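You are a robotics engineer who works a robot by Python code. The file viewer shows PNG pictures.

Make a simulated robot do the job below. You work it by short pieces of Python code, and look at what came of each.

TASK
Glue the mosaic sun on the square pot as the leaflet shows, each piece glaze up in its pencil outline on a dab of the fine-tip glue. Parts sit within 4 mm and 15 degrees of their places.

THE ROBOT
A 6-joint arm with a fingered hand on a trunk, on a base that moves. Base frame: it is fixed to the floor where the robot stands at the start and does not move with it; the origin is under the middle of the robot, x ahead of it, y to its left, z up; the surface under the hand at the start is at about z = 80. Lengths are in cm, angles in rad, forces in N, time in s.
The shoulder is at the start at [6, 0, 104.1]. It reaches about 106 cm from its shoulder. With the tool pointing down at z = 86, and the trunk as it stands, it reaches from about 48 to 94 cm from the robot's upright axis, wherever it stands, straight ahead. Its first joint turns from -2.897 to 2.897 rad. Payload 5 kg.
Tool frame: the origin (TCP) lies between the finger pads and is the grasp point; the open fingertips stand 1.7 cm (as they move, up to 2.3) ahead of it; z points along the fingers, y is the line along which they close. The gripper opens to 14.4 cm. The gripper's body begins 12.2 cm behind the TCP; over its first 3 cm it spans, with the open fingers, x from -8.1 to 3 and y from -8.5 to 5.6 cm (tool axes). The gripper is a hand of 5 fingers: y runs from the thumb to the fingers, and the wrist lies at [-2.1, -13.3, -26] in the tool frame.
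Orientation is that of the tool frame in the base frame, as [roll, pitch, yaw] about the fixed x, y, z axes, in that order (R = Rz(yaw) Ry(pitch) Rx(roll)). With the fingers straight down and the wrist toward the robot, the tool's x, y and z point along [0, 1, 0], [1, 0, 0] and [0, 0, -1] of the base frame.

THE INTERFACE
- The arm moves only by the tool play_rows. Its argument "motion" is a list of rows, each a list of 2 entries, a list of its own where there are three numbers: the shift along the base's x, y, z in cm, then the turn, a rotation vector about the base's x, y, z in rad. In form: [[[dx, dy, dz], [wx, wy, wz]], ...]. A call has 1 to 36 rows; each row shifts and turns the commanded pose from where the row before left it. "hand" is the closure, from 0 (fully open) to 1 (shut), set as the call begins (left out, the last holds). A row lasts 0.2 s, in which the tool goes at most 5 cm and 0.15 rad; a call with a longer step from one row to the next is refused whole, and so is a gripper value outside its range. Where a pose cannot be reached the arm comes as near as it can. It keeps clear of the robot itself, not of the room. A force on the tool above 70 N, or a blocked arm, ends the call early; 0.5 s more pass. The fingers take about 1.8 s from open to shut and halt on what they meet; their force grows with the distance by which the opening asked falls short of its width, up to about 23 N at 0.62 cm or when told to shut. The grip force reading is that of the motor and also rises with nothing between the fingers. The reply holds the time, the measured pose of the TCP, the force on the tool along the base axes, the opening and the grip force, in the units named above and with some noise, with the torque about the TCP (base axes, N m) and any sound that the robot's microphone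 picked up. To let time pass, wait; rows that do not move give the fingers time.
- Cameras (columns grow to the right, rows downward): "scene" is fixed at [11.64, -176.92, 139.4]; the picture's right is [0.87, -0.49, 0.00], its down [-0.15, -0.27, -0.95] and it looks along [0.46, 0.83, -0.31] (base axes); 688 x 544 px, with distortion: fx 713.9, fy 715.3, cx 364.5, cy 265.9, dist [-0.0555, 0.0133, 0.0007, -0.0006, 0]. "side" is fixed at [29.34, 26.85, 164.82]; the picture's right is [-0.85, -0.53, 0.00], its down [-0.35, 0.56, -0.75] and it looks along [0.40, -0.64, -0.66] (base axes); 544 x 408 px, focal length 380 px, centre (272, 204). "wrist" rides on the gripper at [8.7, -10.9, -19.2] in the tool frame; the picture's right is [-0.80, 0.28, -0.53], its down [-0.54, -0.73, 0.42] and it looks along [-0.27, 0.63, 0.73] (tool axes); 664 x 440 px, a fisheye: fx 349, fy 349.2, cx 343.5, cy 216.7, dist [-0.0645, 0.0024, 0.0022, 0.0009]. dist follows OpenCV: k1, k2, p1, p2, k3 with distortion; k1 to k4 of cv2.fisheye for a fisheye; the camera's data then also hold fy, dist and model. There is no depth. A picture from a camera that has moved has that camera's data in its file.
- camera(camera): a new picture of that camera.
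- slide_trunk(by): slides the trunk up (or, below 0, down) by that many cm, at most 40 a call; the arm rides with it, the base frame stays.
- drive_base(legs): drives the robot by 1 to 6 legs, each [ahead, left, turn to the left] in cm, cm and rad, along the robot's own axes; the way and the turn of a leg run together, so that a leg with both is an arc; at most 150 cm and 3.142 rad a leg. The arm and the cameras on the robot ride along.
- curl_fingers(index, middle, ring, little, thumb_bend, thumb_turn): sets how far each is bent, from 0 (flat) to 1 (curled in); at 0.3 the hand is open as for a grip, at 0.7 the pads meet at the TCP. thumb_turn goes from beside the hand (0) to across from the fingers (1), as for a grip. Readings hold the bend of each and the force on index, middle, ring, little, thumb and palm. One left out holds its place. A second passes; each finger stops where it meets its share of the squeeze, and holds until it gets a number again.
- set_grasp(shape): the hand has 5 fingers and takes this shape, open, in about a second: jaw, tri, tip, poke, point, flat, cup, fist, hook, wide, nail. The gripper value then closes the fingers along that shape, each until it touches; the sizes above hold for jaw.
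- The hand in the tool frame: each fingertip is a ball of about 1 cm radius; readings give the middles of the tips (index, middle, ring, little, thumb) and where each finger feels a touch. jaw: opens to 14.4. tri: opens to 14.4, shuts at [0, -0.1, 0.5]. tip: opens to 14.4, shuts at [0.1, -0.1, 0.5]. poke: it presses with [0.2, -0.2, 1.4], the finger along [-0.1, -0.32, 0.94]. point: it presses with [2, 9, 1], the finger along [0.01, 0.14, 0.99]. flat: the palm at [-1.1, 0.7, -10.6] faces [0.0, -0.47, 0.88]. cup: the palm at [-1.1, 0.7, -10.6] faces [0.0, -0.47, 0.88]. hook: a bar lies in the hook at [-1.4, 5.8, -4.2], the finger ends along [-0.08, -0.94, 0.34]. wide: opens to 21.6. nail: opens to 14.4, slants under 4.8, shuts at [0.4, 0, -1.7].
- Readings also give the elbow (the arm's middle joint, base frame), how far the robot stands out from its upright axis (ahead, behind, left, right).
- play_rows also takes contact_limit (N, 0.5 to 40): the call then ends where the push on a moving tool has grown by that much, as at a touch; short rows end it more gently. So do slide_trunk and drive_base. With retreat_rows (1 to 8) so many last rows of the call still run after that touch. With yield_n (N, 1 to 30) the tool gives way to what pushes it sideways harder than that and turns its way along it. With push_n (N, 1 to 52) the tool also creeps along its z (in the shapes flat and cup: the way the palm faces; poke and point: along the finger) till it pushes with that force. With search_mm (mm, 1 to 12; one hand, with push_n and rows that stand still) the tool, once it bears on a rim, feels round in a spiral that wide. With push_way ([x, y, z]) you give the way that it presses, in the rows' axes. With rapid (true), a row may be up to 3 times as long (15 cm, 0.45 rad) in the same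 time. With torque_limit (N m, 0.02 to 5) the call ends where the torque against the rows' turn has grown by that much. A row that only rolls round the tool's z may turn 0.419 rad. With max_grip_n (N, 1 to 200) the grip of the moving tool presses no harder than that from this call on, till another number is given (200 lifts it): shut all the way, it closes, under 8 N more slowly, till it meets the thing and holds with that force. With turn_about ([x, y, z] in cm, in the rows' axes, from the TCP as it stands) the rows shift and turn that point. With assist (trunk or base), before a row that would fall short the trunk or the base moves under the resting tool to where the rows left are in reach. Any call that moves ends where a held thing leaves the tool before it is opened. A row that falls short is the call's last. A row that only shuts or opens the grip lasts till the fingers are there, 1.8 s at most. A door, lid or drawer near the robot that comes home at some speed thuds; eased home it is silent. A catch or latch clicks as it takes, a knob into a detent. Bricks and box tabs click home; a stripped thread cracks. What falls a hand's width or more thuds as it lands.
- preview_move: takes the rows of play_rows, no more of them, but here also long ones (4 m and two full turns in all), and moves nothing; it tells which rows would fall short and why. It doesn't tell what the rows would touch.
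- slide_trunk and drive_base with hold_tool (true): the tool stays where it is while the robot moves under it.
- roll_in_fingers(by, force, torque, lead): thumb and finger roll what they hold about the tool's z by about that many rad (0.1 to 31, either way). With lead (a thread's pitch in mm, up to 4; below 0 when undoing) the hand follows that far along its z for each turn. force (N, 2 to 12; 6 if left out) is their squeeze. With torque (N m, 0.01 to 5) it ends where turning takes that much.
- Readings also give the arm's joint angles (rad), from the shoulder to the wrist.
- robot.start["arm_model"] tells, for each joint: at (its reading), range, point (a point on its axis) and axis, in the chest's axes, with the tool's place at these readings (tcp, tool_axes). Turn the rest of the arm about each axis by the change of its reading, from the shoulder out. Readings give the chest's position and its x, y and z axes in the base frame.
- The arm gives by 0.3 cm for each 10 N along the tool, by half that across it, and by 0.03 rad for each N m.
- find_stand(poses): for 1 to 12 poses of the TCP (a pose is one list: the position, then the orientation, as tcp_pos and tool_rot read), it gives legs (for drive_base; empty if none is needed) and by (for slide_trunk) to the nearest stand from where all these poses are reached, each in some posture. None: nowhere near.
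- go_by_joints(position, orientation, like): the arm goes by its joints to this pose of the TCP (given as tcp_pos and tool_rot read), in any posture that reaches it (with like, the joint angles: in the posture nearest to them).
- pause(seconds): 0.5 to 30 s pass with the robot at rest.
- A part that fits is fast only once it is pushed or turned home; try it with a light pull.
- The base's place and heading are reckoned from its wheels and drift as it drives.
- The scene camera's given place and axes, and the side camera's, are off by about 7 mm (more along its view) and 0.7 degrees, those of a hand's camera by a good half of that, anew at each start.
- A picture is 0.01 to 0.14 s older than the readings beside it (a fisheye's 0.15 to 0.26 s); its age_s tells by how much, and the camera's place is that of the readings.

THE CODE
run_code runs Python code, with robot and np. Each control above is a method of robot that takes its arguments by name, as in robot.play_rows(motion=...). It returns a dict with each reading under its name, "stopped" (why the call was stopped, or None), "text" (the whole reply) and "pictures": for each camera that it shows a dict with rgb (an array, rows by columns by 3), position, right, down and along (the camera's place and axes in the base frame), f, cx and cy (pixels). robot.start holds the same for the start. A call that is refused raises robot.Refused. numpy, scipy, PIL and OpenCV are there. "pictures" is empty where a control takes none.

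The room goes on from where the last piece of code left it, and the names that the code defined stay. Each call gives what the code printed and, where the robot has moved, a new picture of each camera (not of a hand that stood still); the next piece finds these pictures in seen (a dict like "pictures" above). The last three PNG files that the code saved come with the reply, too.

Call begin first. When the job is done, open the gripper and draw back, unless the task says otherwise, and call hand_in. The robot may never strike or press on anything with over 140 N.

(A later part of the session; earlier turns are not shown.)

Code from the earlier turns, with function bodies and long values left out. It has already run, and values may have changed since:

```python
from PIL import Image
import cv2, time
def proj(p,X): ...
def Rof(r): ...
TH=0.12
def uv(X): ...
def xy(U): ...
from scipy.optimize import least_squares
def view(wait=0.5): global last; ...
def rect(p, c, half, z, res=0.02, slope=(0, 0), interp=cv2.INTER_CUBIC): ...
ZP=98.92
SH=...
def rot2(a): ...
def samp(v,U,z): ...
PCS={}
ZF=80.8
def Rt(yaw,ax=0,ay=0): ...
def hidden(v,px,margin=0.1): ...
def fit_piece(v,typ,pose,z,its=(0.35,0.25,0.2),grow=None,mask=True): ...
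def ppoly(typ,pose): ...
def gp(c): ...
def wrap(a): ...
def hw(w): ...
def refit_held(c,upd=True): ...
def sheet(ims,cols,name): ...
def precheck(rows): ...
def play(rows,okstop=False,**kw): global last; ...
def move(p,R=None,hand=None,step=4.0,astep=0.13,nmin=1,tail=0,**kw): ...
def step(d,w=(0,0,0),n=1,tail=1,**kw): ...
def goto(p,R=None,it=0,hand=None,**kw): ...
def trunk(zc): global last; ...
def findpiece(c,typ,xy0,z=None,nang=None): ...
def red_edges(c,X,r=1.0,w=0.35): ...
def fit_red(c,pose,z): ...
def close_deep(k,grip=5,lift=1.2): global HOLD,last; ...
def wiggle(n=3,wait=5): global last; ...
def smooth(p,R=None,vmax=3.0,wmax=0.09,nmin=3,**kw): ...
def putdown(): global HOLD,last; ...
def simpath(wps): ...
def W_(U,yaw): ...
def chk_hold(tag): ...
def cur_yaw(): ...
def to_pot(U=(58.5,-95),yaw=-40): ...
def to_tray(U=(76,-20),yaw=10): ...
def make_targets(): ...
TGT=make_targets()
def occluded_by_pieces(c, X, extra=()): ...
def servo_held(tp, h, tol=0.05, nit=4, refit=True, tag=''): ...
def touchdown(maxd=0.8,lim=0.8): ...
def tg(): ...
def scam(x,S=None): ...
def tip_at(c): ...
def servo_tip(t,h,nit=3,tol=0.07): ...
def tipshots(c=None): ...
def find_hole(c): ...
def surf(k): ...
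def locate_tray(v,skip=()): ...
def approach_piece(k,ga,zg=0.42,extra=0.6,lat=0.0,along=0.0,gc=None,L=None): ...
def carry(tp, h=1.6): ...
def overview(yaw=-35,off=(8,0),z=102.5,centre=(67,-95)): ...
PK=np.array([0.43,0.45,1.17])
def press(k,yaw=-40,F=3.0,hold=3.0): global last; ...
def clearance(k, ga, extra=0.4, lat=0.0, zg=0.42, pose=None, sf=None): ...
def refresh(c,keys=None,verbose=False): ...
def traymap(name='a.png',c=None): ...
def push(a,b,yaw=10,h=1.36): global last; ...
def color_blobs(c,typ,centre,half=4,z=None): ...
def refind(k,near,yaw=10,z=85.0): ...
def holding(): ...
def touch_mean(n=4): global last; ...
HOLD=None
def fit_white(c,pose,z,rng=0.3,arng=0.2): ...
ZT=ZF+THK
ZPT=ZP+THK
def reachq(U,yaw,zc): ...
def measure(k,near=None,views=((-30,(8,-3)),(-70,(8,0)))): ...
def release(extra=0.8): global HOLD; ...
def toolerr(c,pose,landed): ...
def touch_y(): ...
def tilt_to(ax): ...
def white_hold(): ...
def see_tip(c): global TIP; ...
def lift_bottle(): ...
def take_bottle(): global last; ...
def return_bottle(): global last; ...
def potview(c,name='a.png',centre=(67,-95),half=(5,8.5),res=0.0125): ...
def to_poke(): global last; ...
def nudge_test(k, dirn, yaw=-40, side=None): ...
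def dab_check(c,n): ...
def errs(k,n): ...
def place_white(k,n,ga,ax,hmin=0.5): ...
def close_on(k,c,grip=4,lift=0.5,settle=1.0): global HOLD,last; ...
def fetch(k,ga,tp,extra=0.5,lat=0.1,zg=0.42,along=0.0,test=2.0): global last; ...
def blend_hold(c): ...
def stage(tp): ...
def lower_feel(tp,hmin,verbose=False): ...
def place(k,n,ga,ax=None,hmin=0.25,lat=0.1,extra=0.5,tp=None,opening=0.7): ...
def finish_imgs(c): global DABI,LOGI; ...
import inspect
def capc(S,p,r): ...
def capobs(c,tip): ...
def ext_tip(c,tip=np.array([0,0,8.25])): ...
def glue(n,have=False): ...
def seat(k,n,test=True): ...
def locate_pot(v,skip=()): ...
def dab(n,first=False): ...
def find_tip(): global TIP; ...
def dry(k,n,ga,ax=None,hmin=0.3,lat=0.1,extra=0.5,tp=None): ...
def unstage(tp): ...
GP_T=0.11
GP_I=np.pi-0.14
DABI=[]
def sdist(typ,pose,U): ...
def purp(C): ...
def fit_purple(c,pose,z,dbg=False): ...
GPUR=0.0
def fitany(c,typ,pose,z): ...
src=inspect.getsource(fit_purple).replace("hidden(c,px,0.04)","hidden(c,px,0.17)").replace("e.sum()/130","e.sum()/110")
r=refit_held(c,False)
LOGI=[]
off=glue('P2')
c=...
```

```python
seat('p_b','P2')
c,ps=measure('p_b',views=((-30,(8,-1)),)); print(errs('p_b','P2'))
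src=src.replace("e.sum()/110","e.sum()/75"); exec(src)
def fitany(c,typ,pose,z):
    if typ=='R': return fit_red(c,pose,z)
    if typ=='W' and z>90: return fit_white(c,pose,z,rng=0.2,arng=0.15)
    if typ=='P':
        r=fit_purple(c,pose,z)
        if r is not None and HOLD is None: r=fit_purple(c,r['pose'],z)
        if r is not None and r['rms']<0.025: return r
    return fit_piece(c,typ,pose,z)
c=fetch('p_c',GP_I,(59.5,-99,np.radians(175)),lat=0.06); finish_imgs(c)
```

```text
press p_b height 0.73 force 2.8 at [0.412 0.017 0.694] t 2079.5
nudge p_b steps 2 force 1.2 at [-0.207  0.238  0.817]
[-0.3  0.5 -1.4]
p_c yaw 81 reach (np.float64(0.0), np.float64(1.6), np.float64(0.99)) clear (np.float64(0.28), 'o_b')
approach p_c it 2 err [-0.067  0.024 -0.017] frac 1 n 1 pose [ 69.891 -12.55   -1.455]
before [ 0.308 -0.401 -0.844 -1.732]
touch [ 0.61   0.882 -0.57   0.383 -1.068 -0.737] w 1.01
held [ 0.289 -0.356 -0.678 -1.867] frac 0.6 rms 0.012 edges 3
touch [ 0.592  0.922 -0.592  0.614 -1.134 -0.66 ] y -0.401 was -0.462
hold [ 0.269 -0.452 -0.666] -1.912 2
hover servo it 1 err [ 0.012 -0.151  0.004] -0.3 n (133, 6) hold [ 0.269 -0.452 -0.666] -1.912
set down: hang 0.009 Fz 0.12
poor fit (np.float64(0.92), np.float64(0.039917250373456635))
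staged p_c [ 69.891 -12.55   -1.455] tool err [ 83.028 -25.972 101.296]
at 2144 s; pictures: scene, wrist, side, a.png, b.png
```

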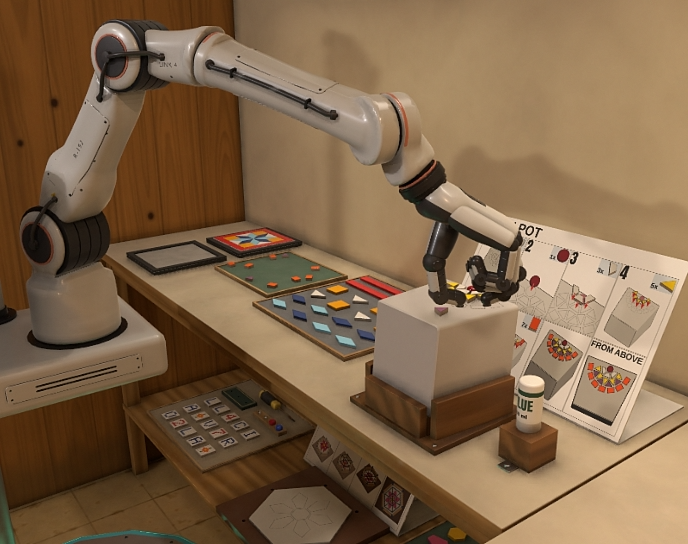

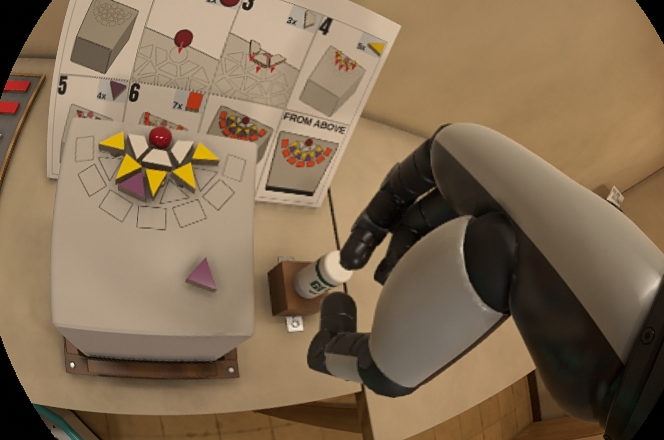

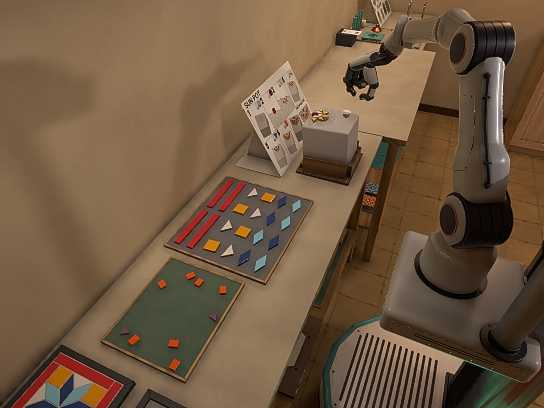

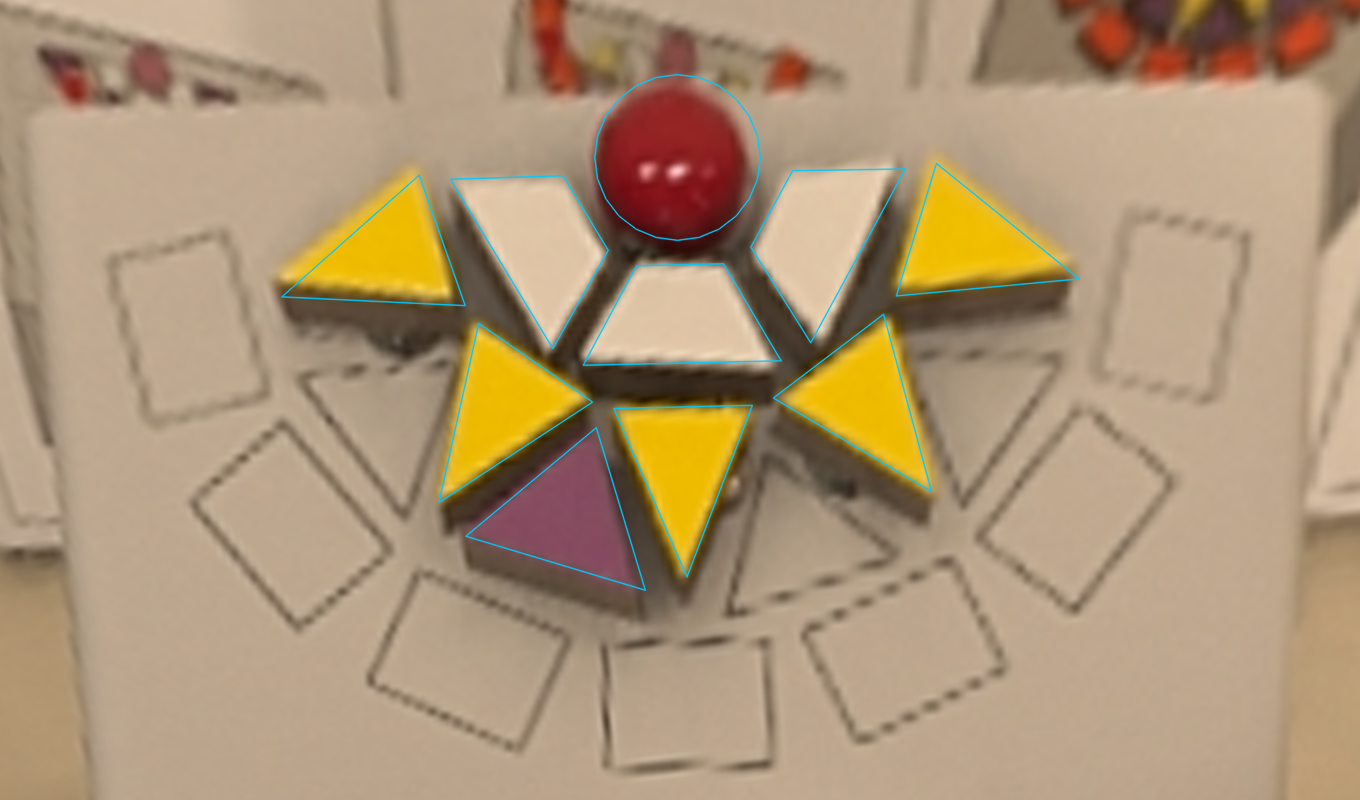

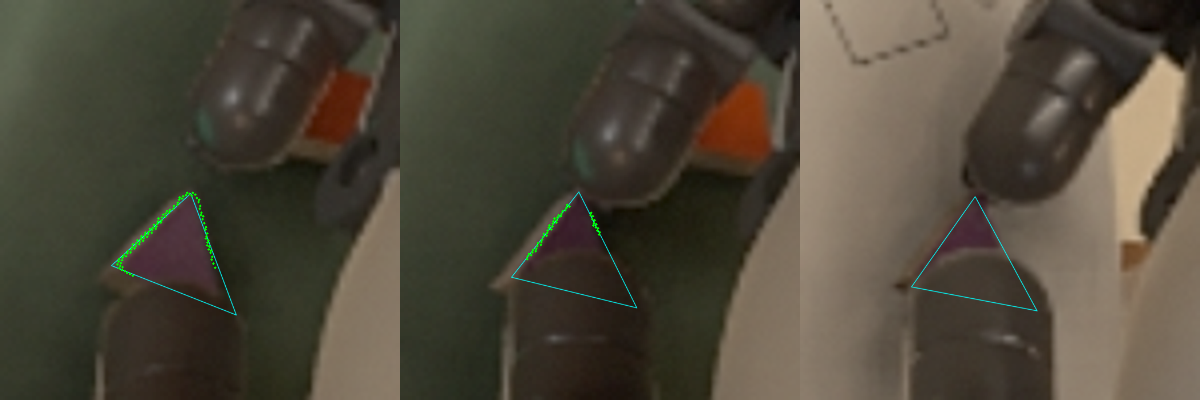

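```python
def corners3(c,pose,z):
    out=[]
    for d in (0,2.094,-2.094):
        p=np.array(pose,float)+[0,0,d]
        for i in range(4):
            r=fit_purple(c,p,z)
            if r is None: break
            p=r['pose']
        if r is None: continue
        r2=fit_piece(c,'P',p,z); out.append((r['rms'],None if r2 is None else r2['rms'],p))
    return out
PCS['p_c'].update(pose=np.array([59.5,-99,3.05]),lm=False)
for yaw,off in ((-30,(8,-3)),(-30,(8,-7)),(-70,(8,-5))):
    c=overview(yaw,off,centre=(59.5,-99))
    o=corners3(c,PCS['p_c']['pose'],ZPT)
    for x in o: print(round(x[0],4),x[1] and round(x[1],4),x[2])
    print()
im=rect(c,(59.5,-99),2.0,ZPT,0.005); im=np.ascontiguousarray(im)
for x,col in zip(o,((0,255,0),(255,255,0),(0,255,255))):
    pl=ppoly('P',x[2]); cv2.polylines(im,[np.c_[(-99+2-pl[:,1])/0.005,(59.5+2-pl[:,0])/0.005].astype(np.int32)],True,col,1)
Image.fromarray(im).save('a.png')
```

```text
0.0144 0.0436 [ 59.517 -98.781   2.908]
0.0079 0.0124 [ 59.555 -98.823   5.004]
0.0116 0.0504 [ 59.584 -98.762   0.849]

0.0227 0.0433 [ 59.416 -98.796   2.886]
0.0197 0.0128 [ 59.49  -98.816   5.02 ]
0.0246 0.0401 [ 59.5   -98.754   0.85 ]

0.0112 0.0519 [ 59.477 -98.777   2.884]
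0.0069 0.0224 [ 59.532 -98.815   5.007]
0.0137 0.0495 [ 59.543 -98.758   0.823]
at 2150 s; pictures: scene, wrist, side, a.png
```

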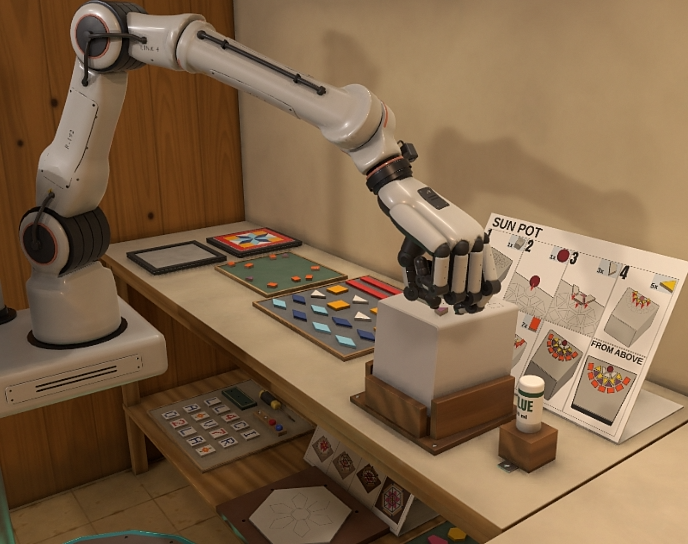

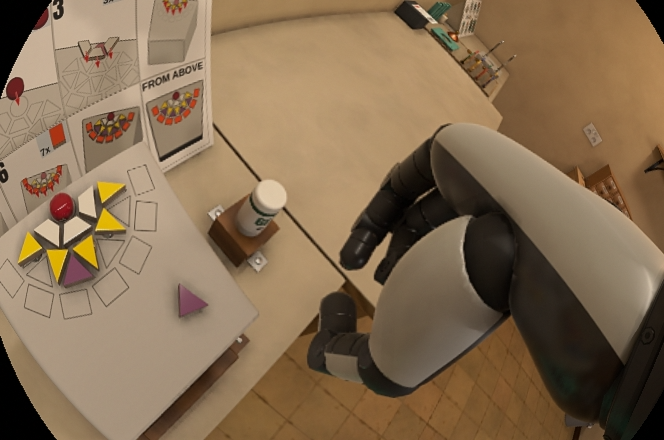

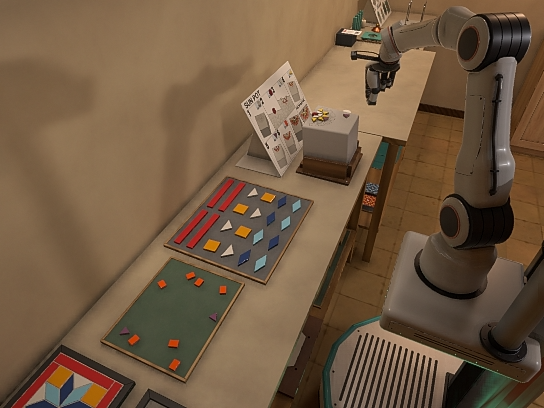

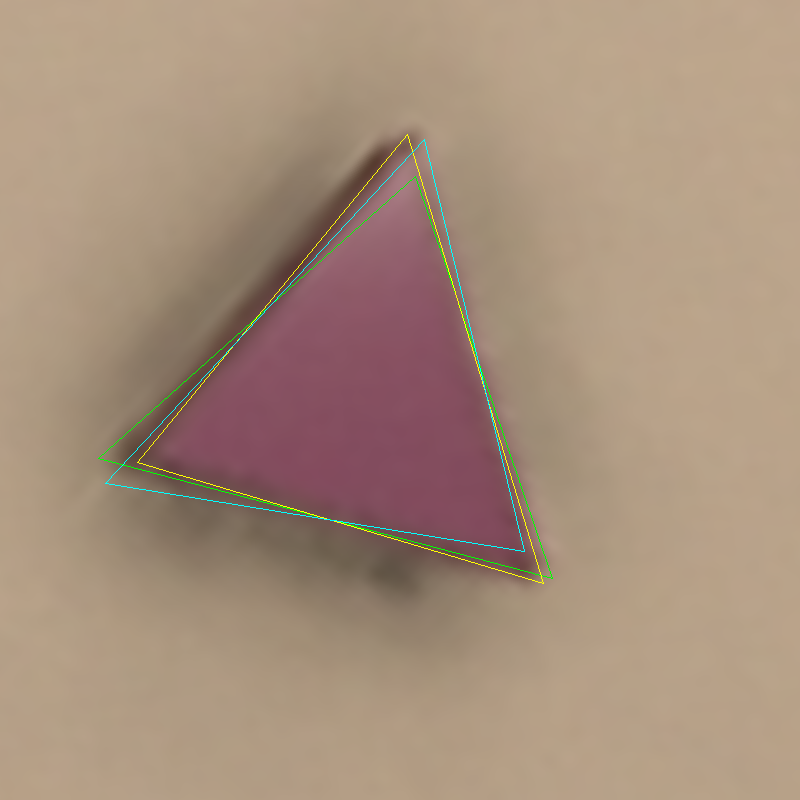

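```python
PCS['p_c'].update(pose=np.array([59.54,-98.82,wrap(5.005)]),lm=True)
def measure(k,near=None,views=((-30,(8,-3)),(-70,(8,0)))):
    pc=PCS[k]; pose=pc['pose'] if near is None else np.array(near); ps=[]
    for yaw,off in views:
        c=overview(yaw,off,centre=pose[:2])
        r=fit_white(c,pose,ZPT,0.4,0.3) if pc['t']=='W' else fit_piece(c,pc['t'],pose,ZPT,its=(0.45,0.35,0.25,0.2))
        if pc['t']=='P':
            o=corners3(c,pose,ZPT); print('corners',[(round(x[0],4),x[1] and round(x[1],3)) for x in o]); b=min(o,key=lambda x:x[0]); p=b[2].copy(); p[2]=wrap(p[2])
            if abs(wrap(p[2]-pose[2]))>1: print('OTHER CORNER')
            r=fit_piece(c,'P',p,ZPT)
            if r is not None and r['frac']>0.7 and r['rms']<0.03: p=(p+r['pose'])/2
            ps.append(p)
        elif r is not None and r['frac']>0.7 and r['rms']<0.035: ps.append(r['pose'])
        else: print('poor fit',None if r is None else (r['frac'],r['rms']))
    pc['pose']=np.mean(ps,0) if ps else pose
    pc.update(surf='pot',gone=False,lm=pc['t']!='W' and len(ps)>0); return c,np.array(ps)
LOGI=[]
c=dry('p_c','P4',GP_T,ax=0.02,hmin=0.28); r=refit_held(c,False); sheet([cv2.resize(a,(400,400)) for a in LOGI],4,'b.png'); LOGI=[]
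c=unstage((59.5,-97,np.radians(-95)))
```

```text
approach p_c it 3 err [0.002 0.008 0.013] frac 1 n (134, 6) pose [ 59.531 -98.859  -1.297]
before [ 0.221  0.146 -0.853  1.687]
touch [ 0.215  0.702 -0.677  0.403 -1.103 -0.782] w 0.95
held [ 0.233  0.187 -0.679  1.657] frac 0.67 rms 0.007 edges 3
touch [ 0.372  0.806 -0.606  0.376 -0.994 -0.724] y 0.201 was 0.139
hold [ 0.275  0.15  -0.66 ] 1.648 2
hover servo it 1 err [ 0.022 -0.054  0.048] -0.0 n (33, 2) hold [ 0.275  0.15  -0.66 ] 1.648
lower [(0.71, 0.17, 0.06), (0.51, 0.0, 0.05), (0.38, -0.02, 0.05), (0.24, 0.16, 0.07), (0.3, -0.08, 0.05)] n (33, 2)
[ 78.76 -89.77  99.21] F [0.53, 0.37, -0.08] ff [2.7, 0.1, 0.0, 0.1, 2.4, 0.0] w 0.86 g 2.7 touch [[0.12, 0.7, -0.56], None, [0.42, -0.99, -0.69]]
held [ 0.285  0.14  -0.66   1.637] frac 0.64 rms 0.007 edges 3
hover servo it 1 err [0.114 0.047 0.01 ] 0.2 n (135, 5) hold [ 0.275  0.15  -0.66 ] 1.648
set down: hang -0.035 Fz 0.54
corners [(np.float64(0.0097), np.float64(0.018)), (np.float64(0.0115), np.float64(0.048)), (np.float64(0.0148), np.float64(0.049))]
staged p_c [ 59.531 -96.987  -1.679] tool err [ 0.18  -0.095 -1.035]
at 2194 s; pictures: scene, wrist, side, b.png
```

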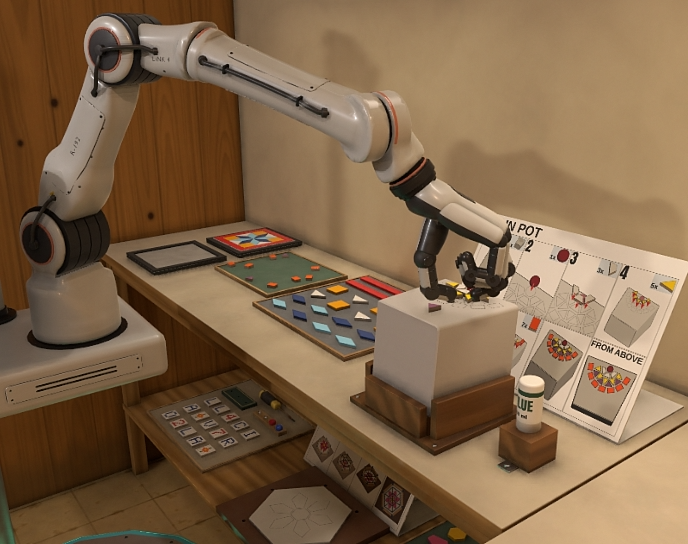

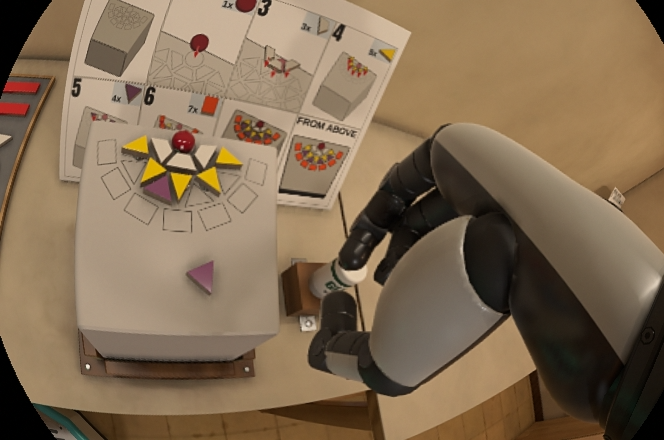

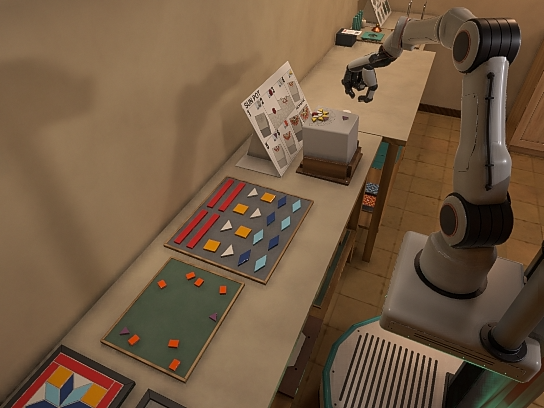

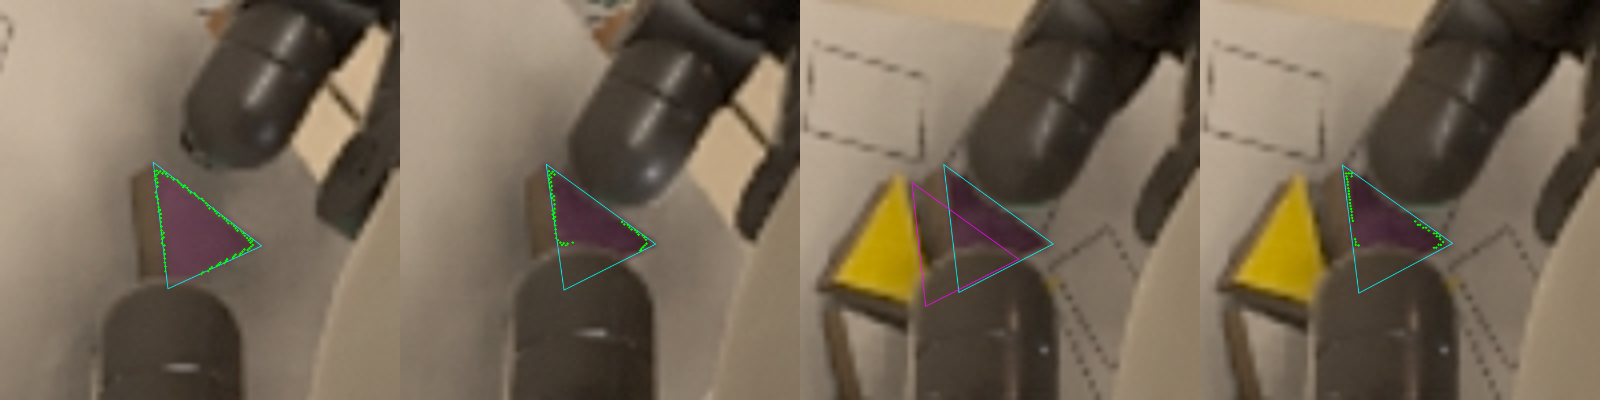

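```python
off=glue('P4')
if off is not None:
    c=place('p_c','P4',GP_T,ax=0.02,hmin=0.24,tp=TGT['P4']-[0.06,0.02,0]); finish_imgs(c)
else: sheet(DABI,2,'b.png')
```

```text
ext tip [0.122 0.272 8.274] (103, 17)
tip [0.039 0.209 8.25 ] 0.78
dab P4 err [-0.008  0.005  0.032] tip height at stop -0.07 stopped True t 2221.8
dab seen P4 off [-0.091 -0.132] area 0.6 contrast 1.41
bottle seat dz -0.01 hole err [-0.025 -0.009]
approach p_c it 3 err [ 0.016  0.098 -0.023] frac 1 n (136, 6) pose [ 59.496 -97.02   -1.688]
before [ 0.243  0.056 -0.819  1.69 ]
touch [ 0.263  0.713 -0.685  0.422 -1.103 -0.713] w 0.95
held [ 0.288  0.093 -0.678  1.683] frac 0.76 rms 0.006 edges 3
touch [ 0.614  0.79  -0.602  0.48  -1.068 -0.694] y 0.156 was 0.11
hold [ 0.274  0.113 -0.675] 1.654 2
hover servo it 1 err [-0.003  0.015 -0.09 ] 0.1 n (32, 2) hold [ 0.274  0.113 -0.675] 1.654
lower [(0.79, -0.1, 0.06), (0.59, -0.43, 0.03), (0.47, -0.02, 0.07), (0.25, -0.36, 0.02)] n (35, 2)
released 43
corners [(np.float64(0.0085), np.float64(0.041)), (np.float64(0.0109), np.float64(0.035)), (np.float64(0.012), np.float64(0.057))]
P4 ERR mm,deg [ 0.7 -0.2 -2. ] tool [ 0.131 -0.066 -1.844]
at 2269 s; pictures: scene, wrist, side, a.png, b.png
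```

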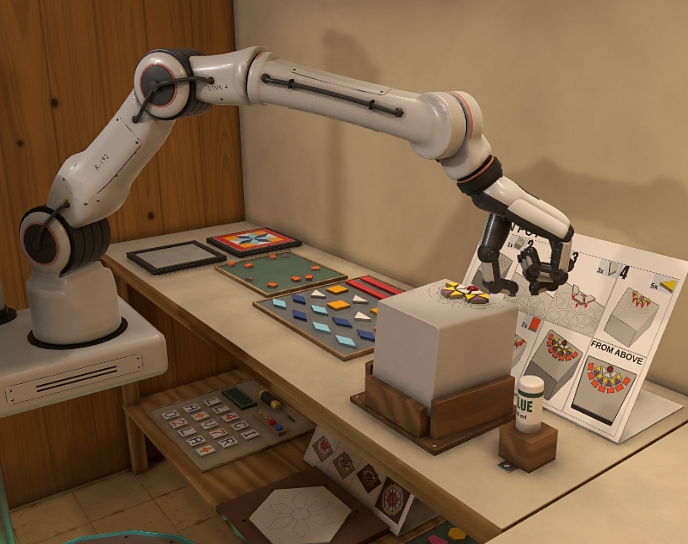

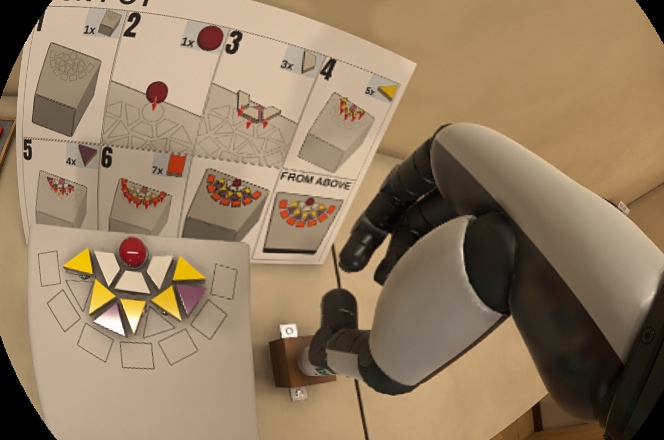

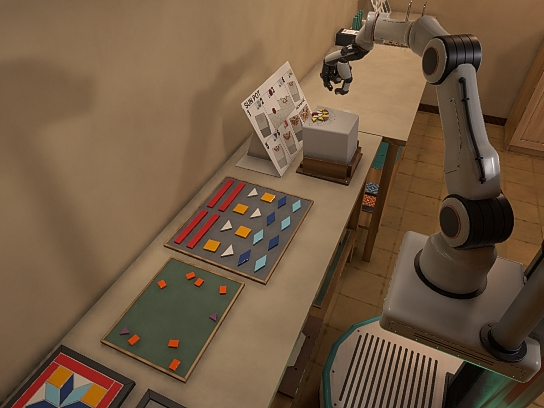

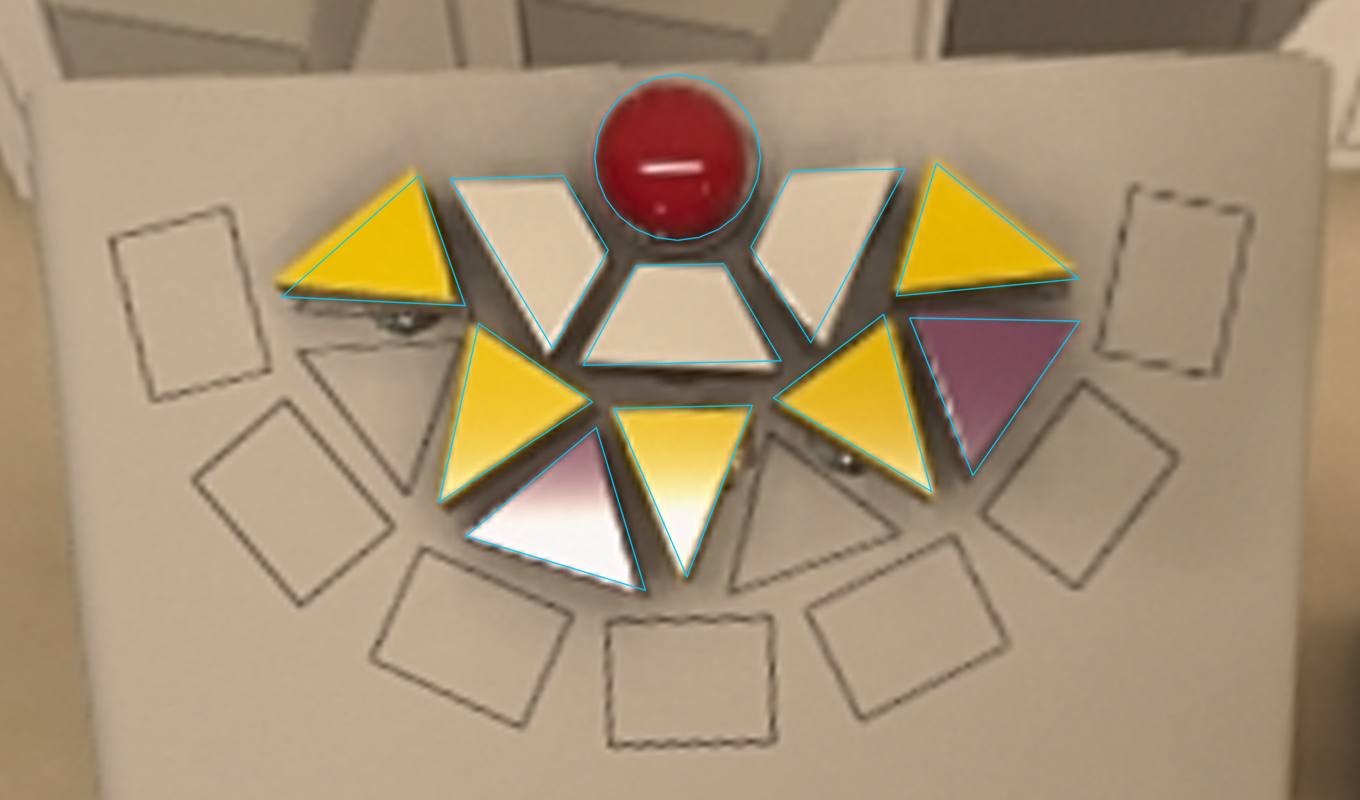

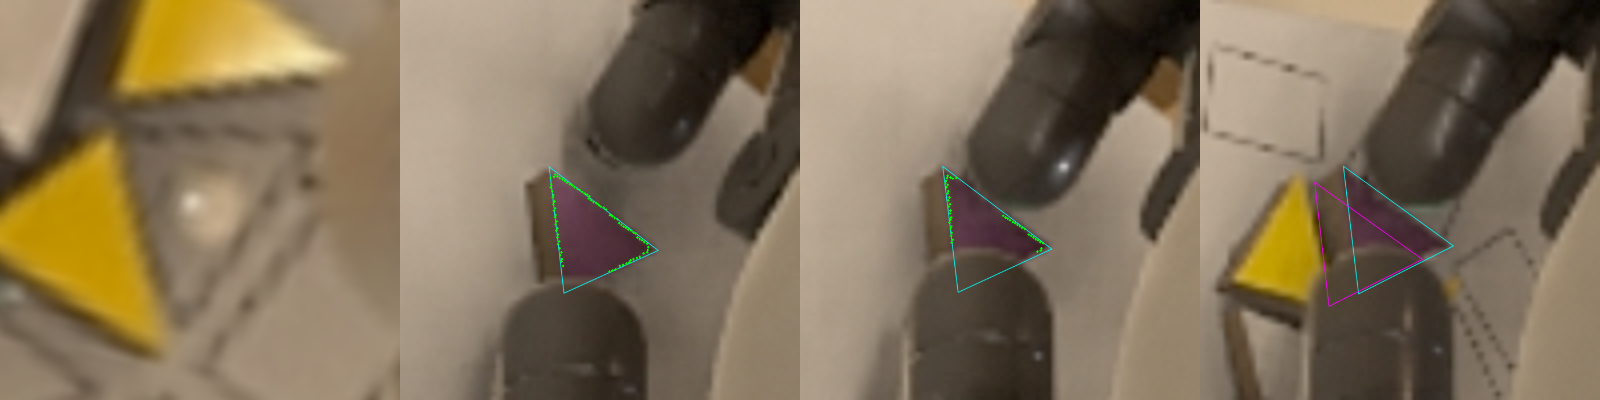

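```python
seat('p_c','P4')
c,ps=measure('p_c',views=((-30,(8,-1)),)); print(errs('p_c','P4'))
last=robot.set_grasp(shape='nail')
to_tray((72,-22),10)
def traycorner(k,views=((10,(6,-2)),(30,(6,1)))):
    res=[];ims=[]
    for yaw,off in views:
        R=Rt(TH+np.radians(yaw)); p=xy([*PCS[k]['pose'][:2],0])-R@np.array([off[0],off[1],0]); p[2]=84; smooth(p,R,vmax=4.8,wmax=0.14)
        c=locate_tray(view(),[k]); o=corners3(c,PCS[k]['pose'],ZT); print(k,[(round(float(x[0]),4),x[1] and round(float(x[1]),3),x[2]) for x in o]); res.append(o)
        U=PCS[k]['pose'][:2]; im=np.ascontiguousarray(rect(c,U,2.0,ZT,0.01)); b=min(o,key=lambda x:x[0]); pl=ppoly('P',b[2]); cv2.polylines(im,[np.c_[(U[1]+2-pl[:,1])/0.01,(U[0]+2-pl[:,0])/0.01].astype(np.int32)],True,(0,255,0),1); ims.append(im)
    i=np.argmin(np.mean([[x[0] for x in o] for o in res],0)); p=np.mean([o[i][2] for o in res],0); p[2]=wrap(p[2]); PCS[k]['pose']=p; print(k,'->',p,np.degrees(p[2])); return ims
ims=traycorner('p_d')+traycorner('p_a'); sheet(ims,4,'b.png'); traymap()
```

```text
press p_c height 0.63 force 0.8 at [ 0.049 -0.059  0.703] t 2280.6
nudge p_c steps 6 force 1.2 at [-0.368 -0.456  0.846]
corners [(np.float64(0.0065), np.float64(0.031)), (np.float64(0.0128), np.float64(0.049)), (np.float64(0.0111), np.float64(0.048))]
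[ 0.6  0.  -3.1]
p_d [(0.0143, 0.044, array([ 67.394, -18.142,   1.465])), (0.008, 0.03, array([ 67.358, -18.195,   3.573])), (0.0138, 0.051, array([ 67.42 , -18.204,  -0.608]))]
p_d [(0.0142, 0.039, array([ 67.338, -18.135,   1.467])), (0.0079, 0.01, array([ 67.306, -18.188,   3.584])), (0.0147, 0.042, array([ 67.366, -18.194,  -0.592]))]
p_d -> [ 67.332 -18.192  -2.705] -154.97289957881293
p_a [(0.0145, 0.048, array([84.578, -5.798,  0.055])), (0.006, 0.011, array([84.52 , -5.773,  2.171])), (0.0141, 0.045, array([84.525, -5.834, -1.992]))]
p_a [(0.0159, 0.041, array([84.622, -5.833,  0.05 ])), (0.0079, 0.016, array([84.566, -5.804,  2.172])), (0.0145, 0.045, array([84.572, -5.865, -1.99 ]))]
p_a -> [84.543 -5.788  2.171] 124.4155781834969
at 2310 s; pictures: scene, wrist, side, b.png, a.png
```

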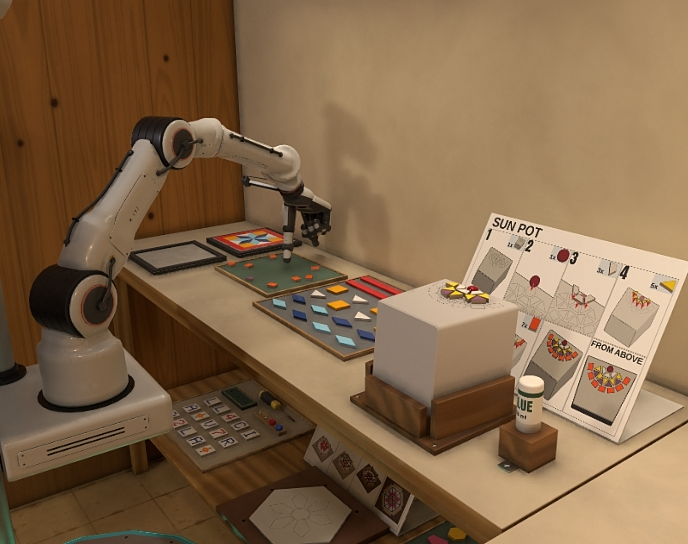

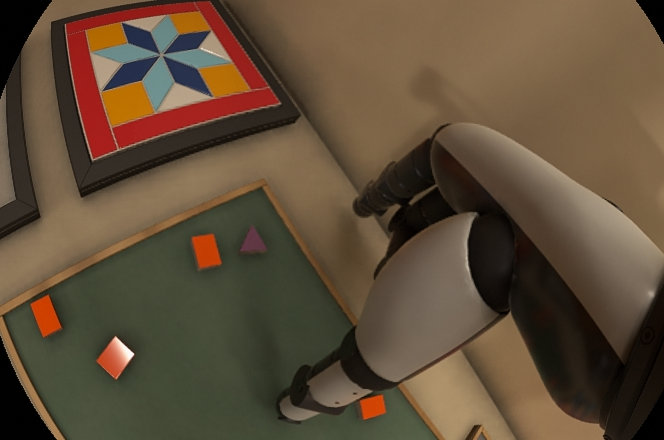

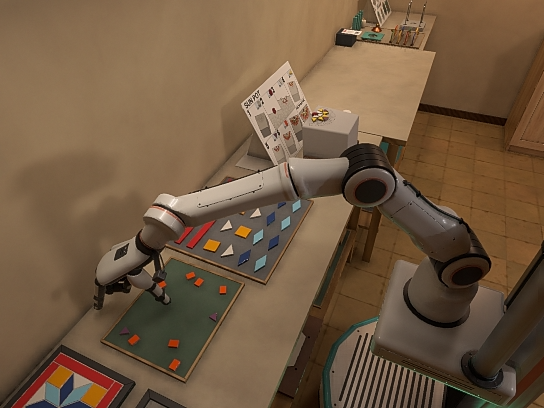

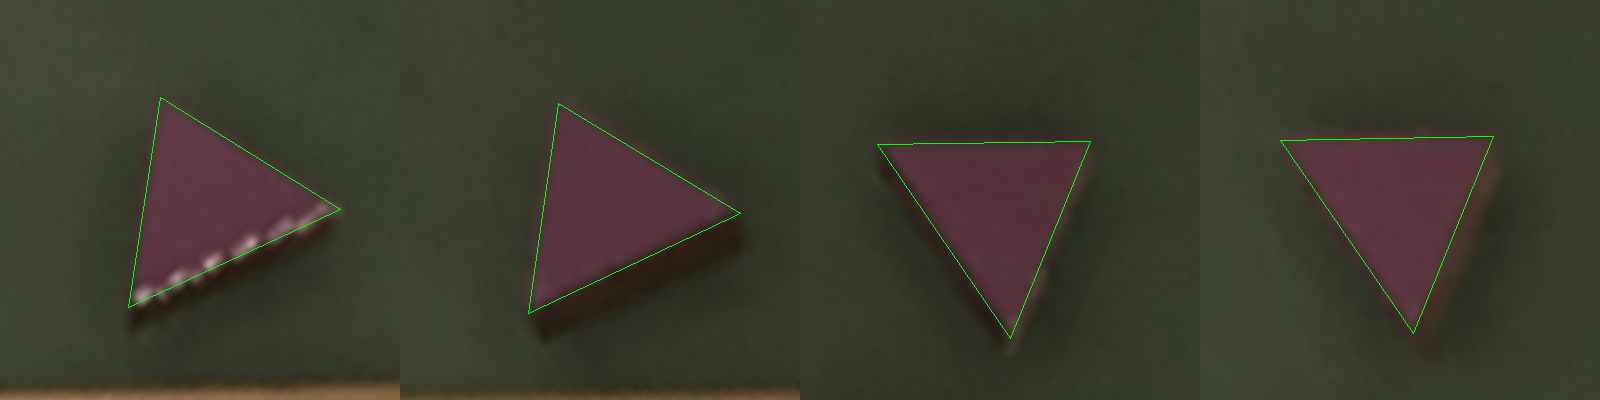

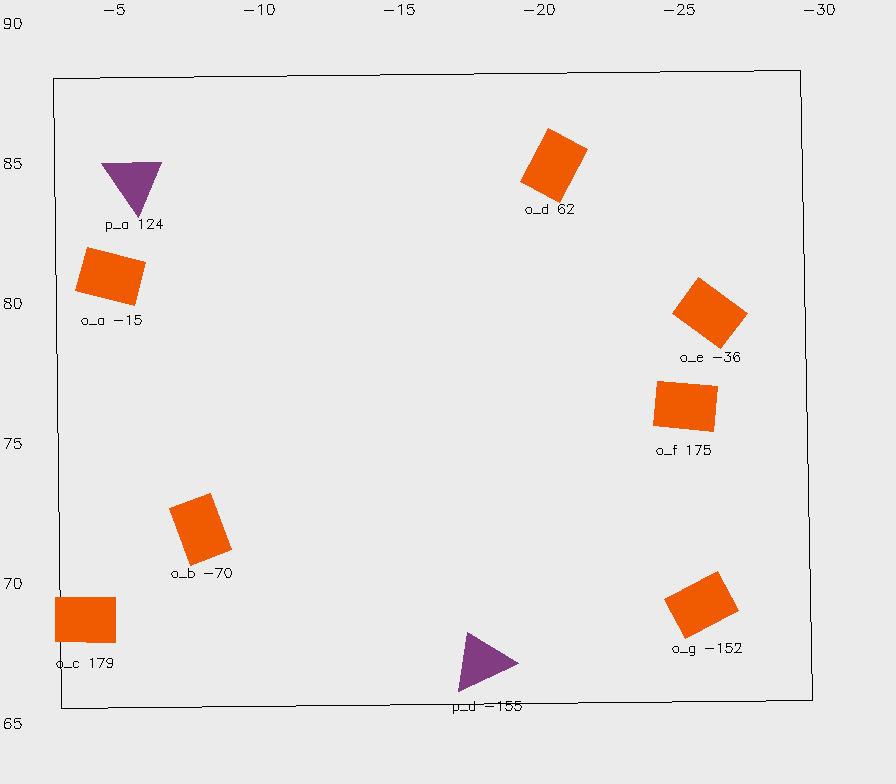

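```python
LOGI=[]
smooth(*W_((78,-14,85),17),hand=hw(2.5),vmax=4.8)
c=approach_piece('p_d',GP_I,zg=0.95,extra=0.5,lat=0.06)
play([[[0,0,-0.06],[0,0,0]]]*9,contact_limit=0.8,okstop=True); print(last['stopped']); tg()
c=locate_tray(view(),['p_d']); print('grip height',gp(c)[2]-ZF, last['mean force'], last['finger forces'])
```

```text
approach p_d it 1 err [-0.091  0.036 -0.016] frac 0.96 n 4 pose [ 67.336 -18.145  -2.72 ]
None
[ 69.62 -10.07  80.7 ] F [0.2, 0.0, -0.5] ff [0.0, 0.0, 0.1, 0.1, 0.0, 0.0] w 2.49 g 0.0 touch None
grip height 0.45876329139345273 [0.45, 0.07, -0.04] [0.0, 0.0, 0.0, 0.0, 0.0, 0.0]
at 2319 s; pictures: scene, wrist, side
```

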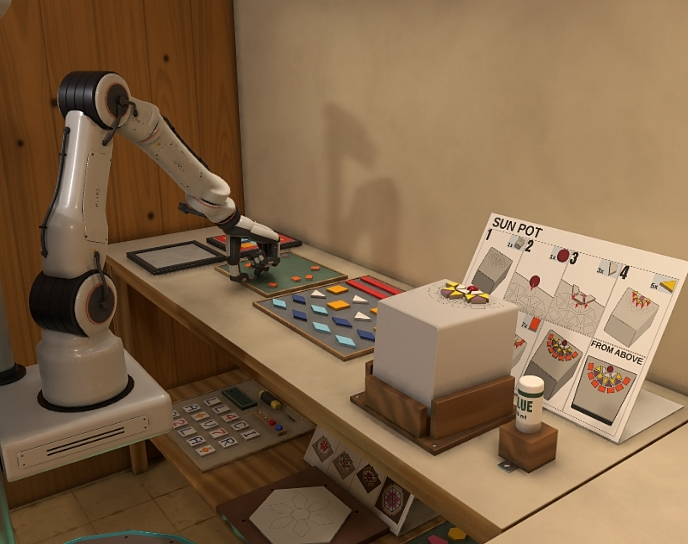

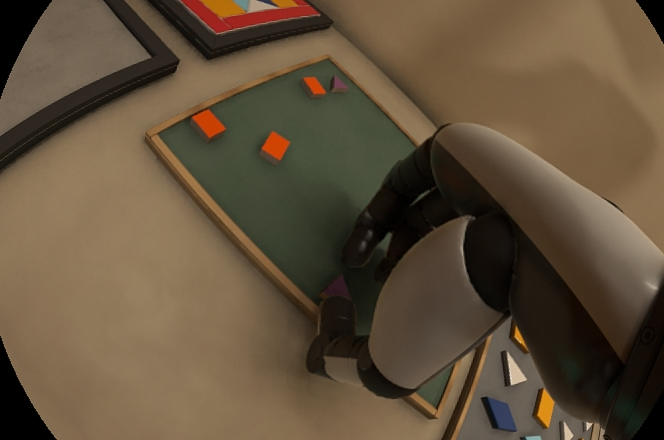

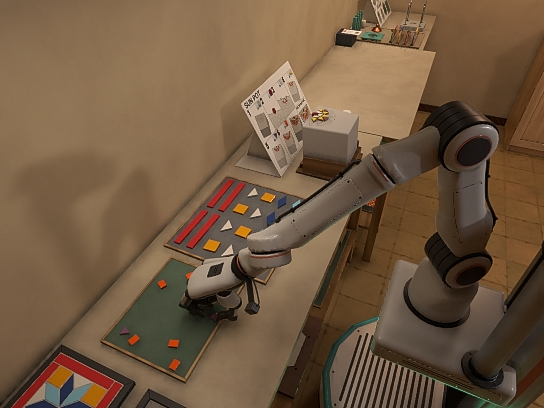

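```python
LOGI=[]
c=fetch('p_d',GP_I,(59.5,-99,np.radians(175)),lat=0.06); finish_imgs(c)
def press(k,yaw=-40,F=3.0,hold=3.0):
    global last
    pc=PCS[k]; R=Rt(TH+np.radians(yaw),0,0); top=ZP+0.7
    pk=np.array([0.36,0.0,0.44])+PK
    if last['tcp_pos'][2]<top+2.2: move(np.r_[last['tcp_pos'][:2],top+2.6],nmin=2)
    smooth(xy(np.r_[pc['pose'][:2],top+1.0])-R@pk,R,vmax=4,wmax=0.14)
    for i in range(3):
        c=locate_pot(view()); pk=np.array(last['fingertips'][0])+PK; e=xy(np.r_[pc['pose'][:2],top+0.4])-(c['tcp']+c['R']@pk)
        if i and np.linalg.norm(e[:2])<0.1: break
        step(e)
    play([[[0,0,-0.07],[0,0,0]]]*14,contact_limit=1.5,okstop=True); h=(np.array(last['tcp_pos'])+Rof(last)@pk)[2]-ZP; fs=[]
    for i in range(8):
        last=robot.pause(seconds=0.5); fs.append(last['finger forces'][0])
        if fs[-1]>F-0.6: break
        step((0,0,-0.05),tail=0)
    last=robot.pause(seconds=hold); tc=last.get('touch'); tc=None if not tc or tc[0] is None else uv(np.array(last['tcp_pos'])+Rof(last)@tc[0])-np.r_[pc['pose'][:2],ZP]
    print('press',k,'height',round(h,2),'force',fs,last['finger forces'][0],'at',tc,'t',last['clock'])
    step((0,0,1.2),n=3,tail=0)
to_poke(); press('p_c',hold=2.0); print(PK)
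```

```text
p_d yaw 16 reach (np.float64(0.01), np.float64(2.04), np.float64(0.41)) clear (9, None)
approach p_d it 1 err [-0.015  0.025 -0.039] frac 1 n 3 pose [ 67.357 -18.18   -2.724]
before [ 0.281 -0.438 -0.823 -1.708]
touch [ 0.508  0.708 -0.703  0.677 -1.115 -0.71 ] w 0.93
held [ 0.327 -0.411 -0.678 -1.714] frac 0.53 rms 0.006 edges 3
touch [ 0.512  0.774 -0.624  0.762 -1.076 -0.684] y -0.446 was -0.471
hold [ 0.351 -0.478 -0.695] -1.717 2
hover servo it 1 err [-0.024 -0.001  0.036] 0.1 n (111, 6) hold [ 0.351 -0.478 -0.695] -1.717
set down: hang 0.04 Fz 0.61
corners [(np.float64(0.0069), np.float64(0.01)), (np.float64(0.0125), np.float64(0.047)), (np.float64(0.0123), np.float64(0.048))]
staged p_d [ 59.416 -98.9     3.045] tool err [ 0.052 -0.027 -0.39 ]
press p_c height 0.78 force [0.1, 0.3, 0.3, 4.0] 4.3 at [ 0.263 -0.881  0.717] t 2369.5
[0.43 0.45 1.17]
at 2371 s; pictures: scene, wrist, side, a.png, b.png
```

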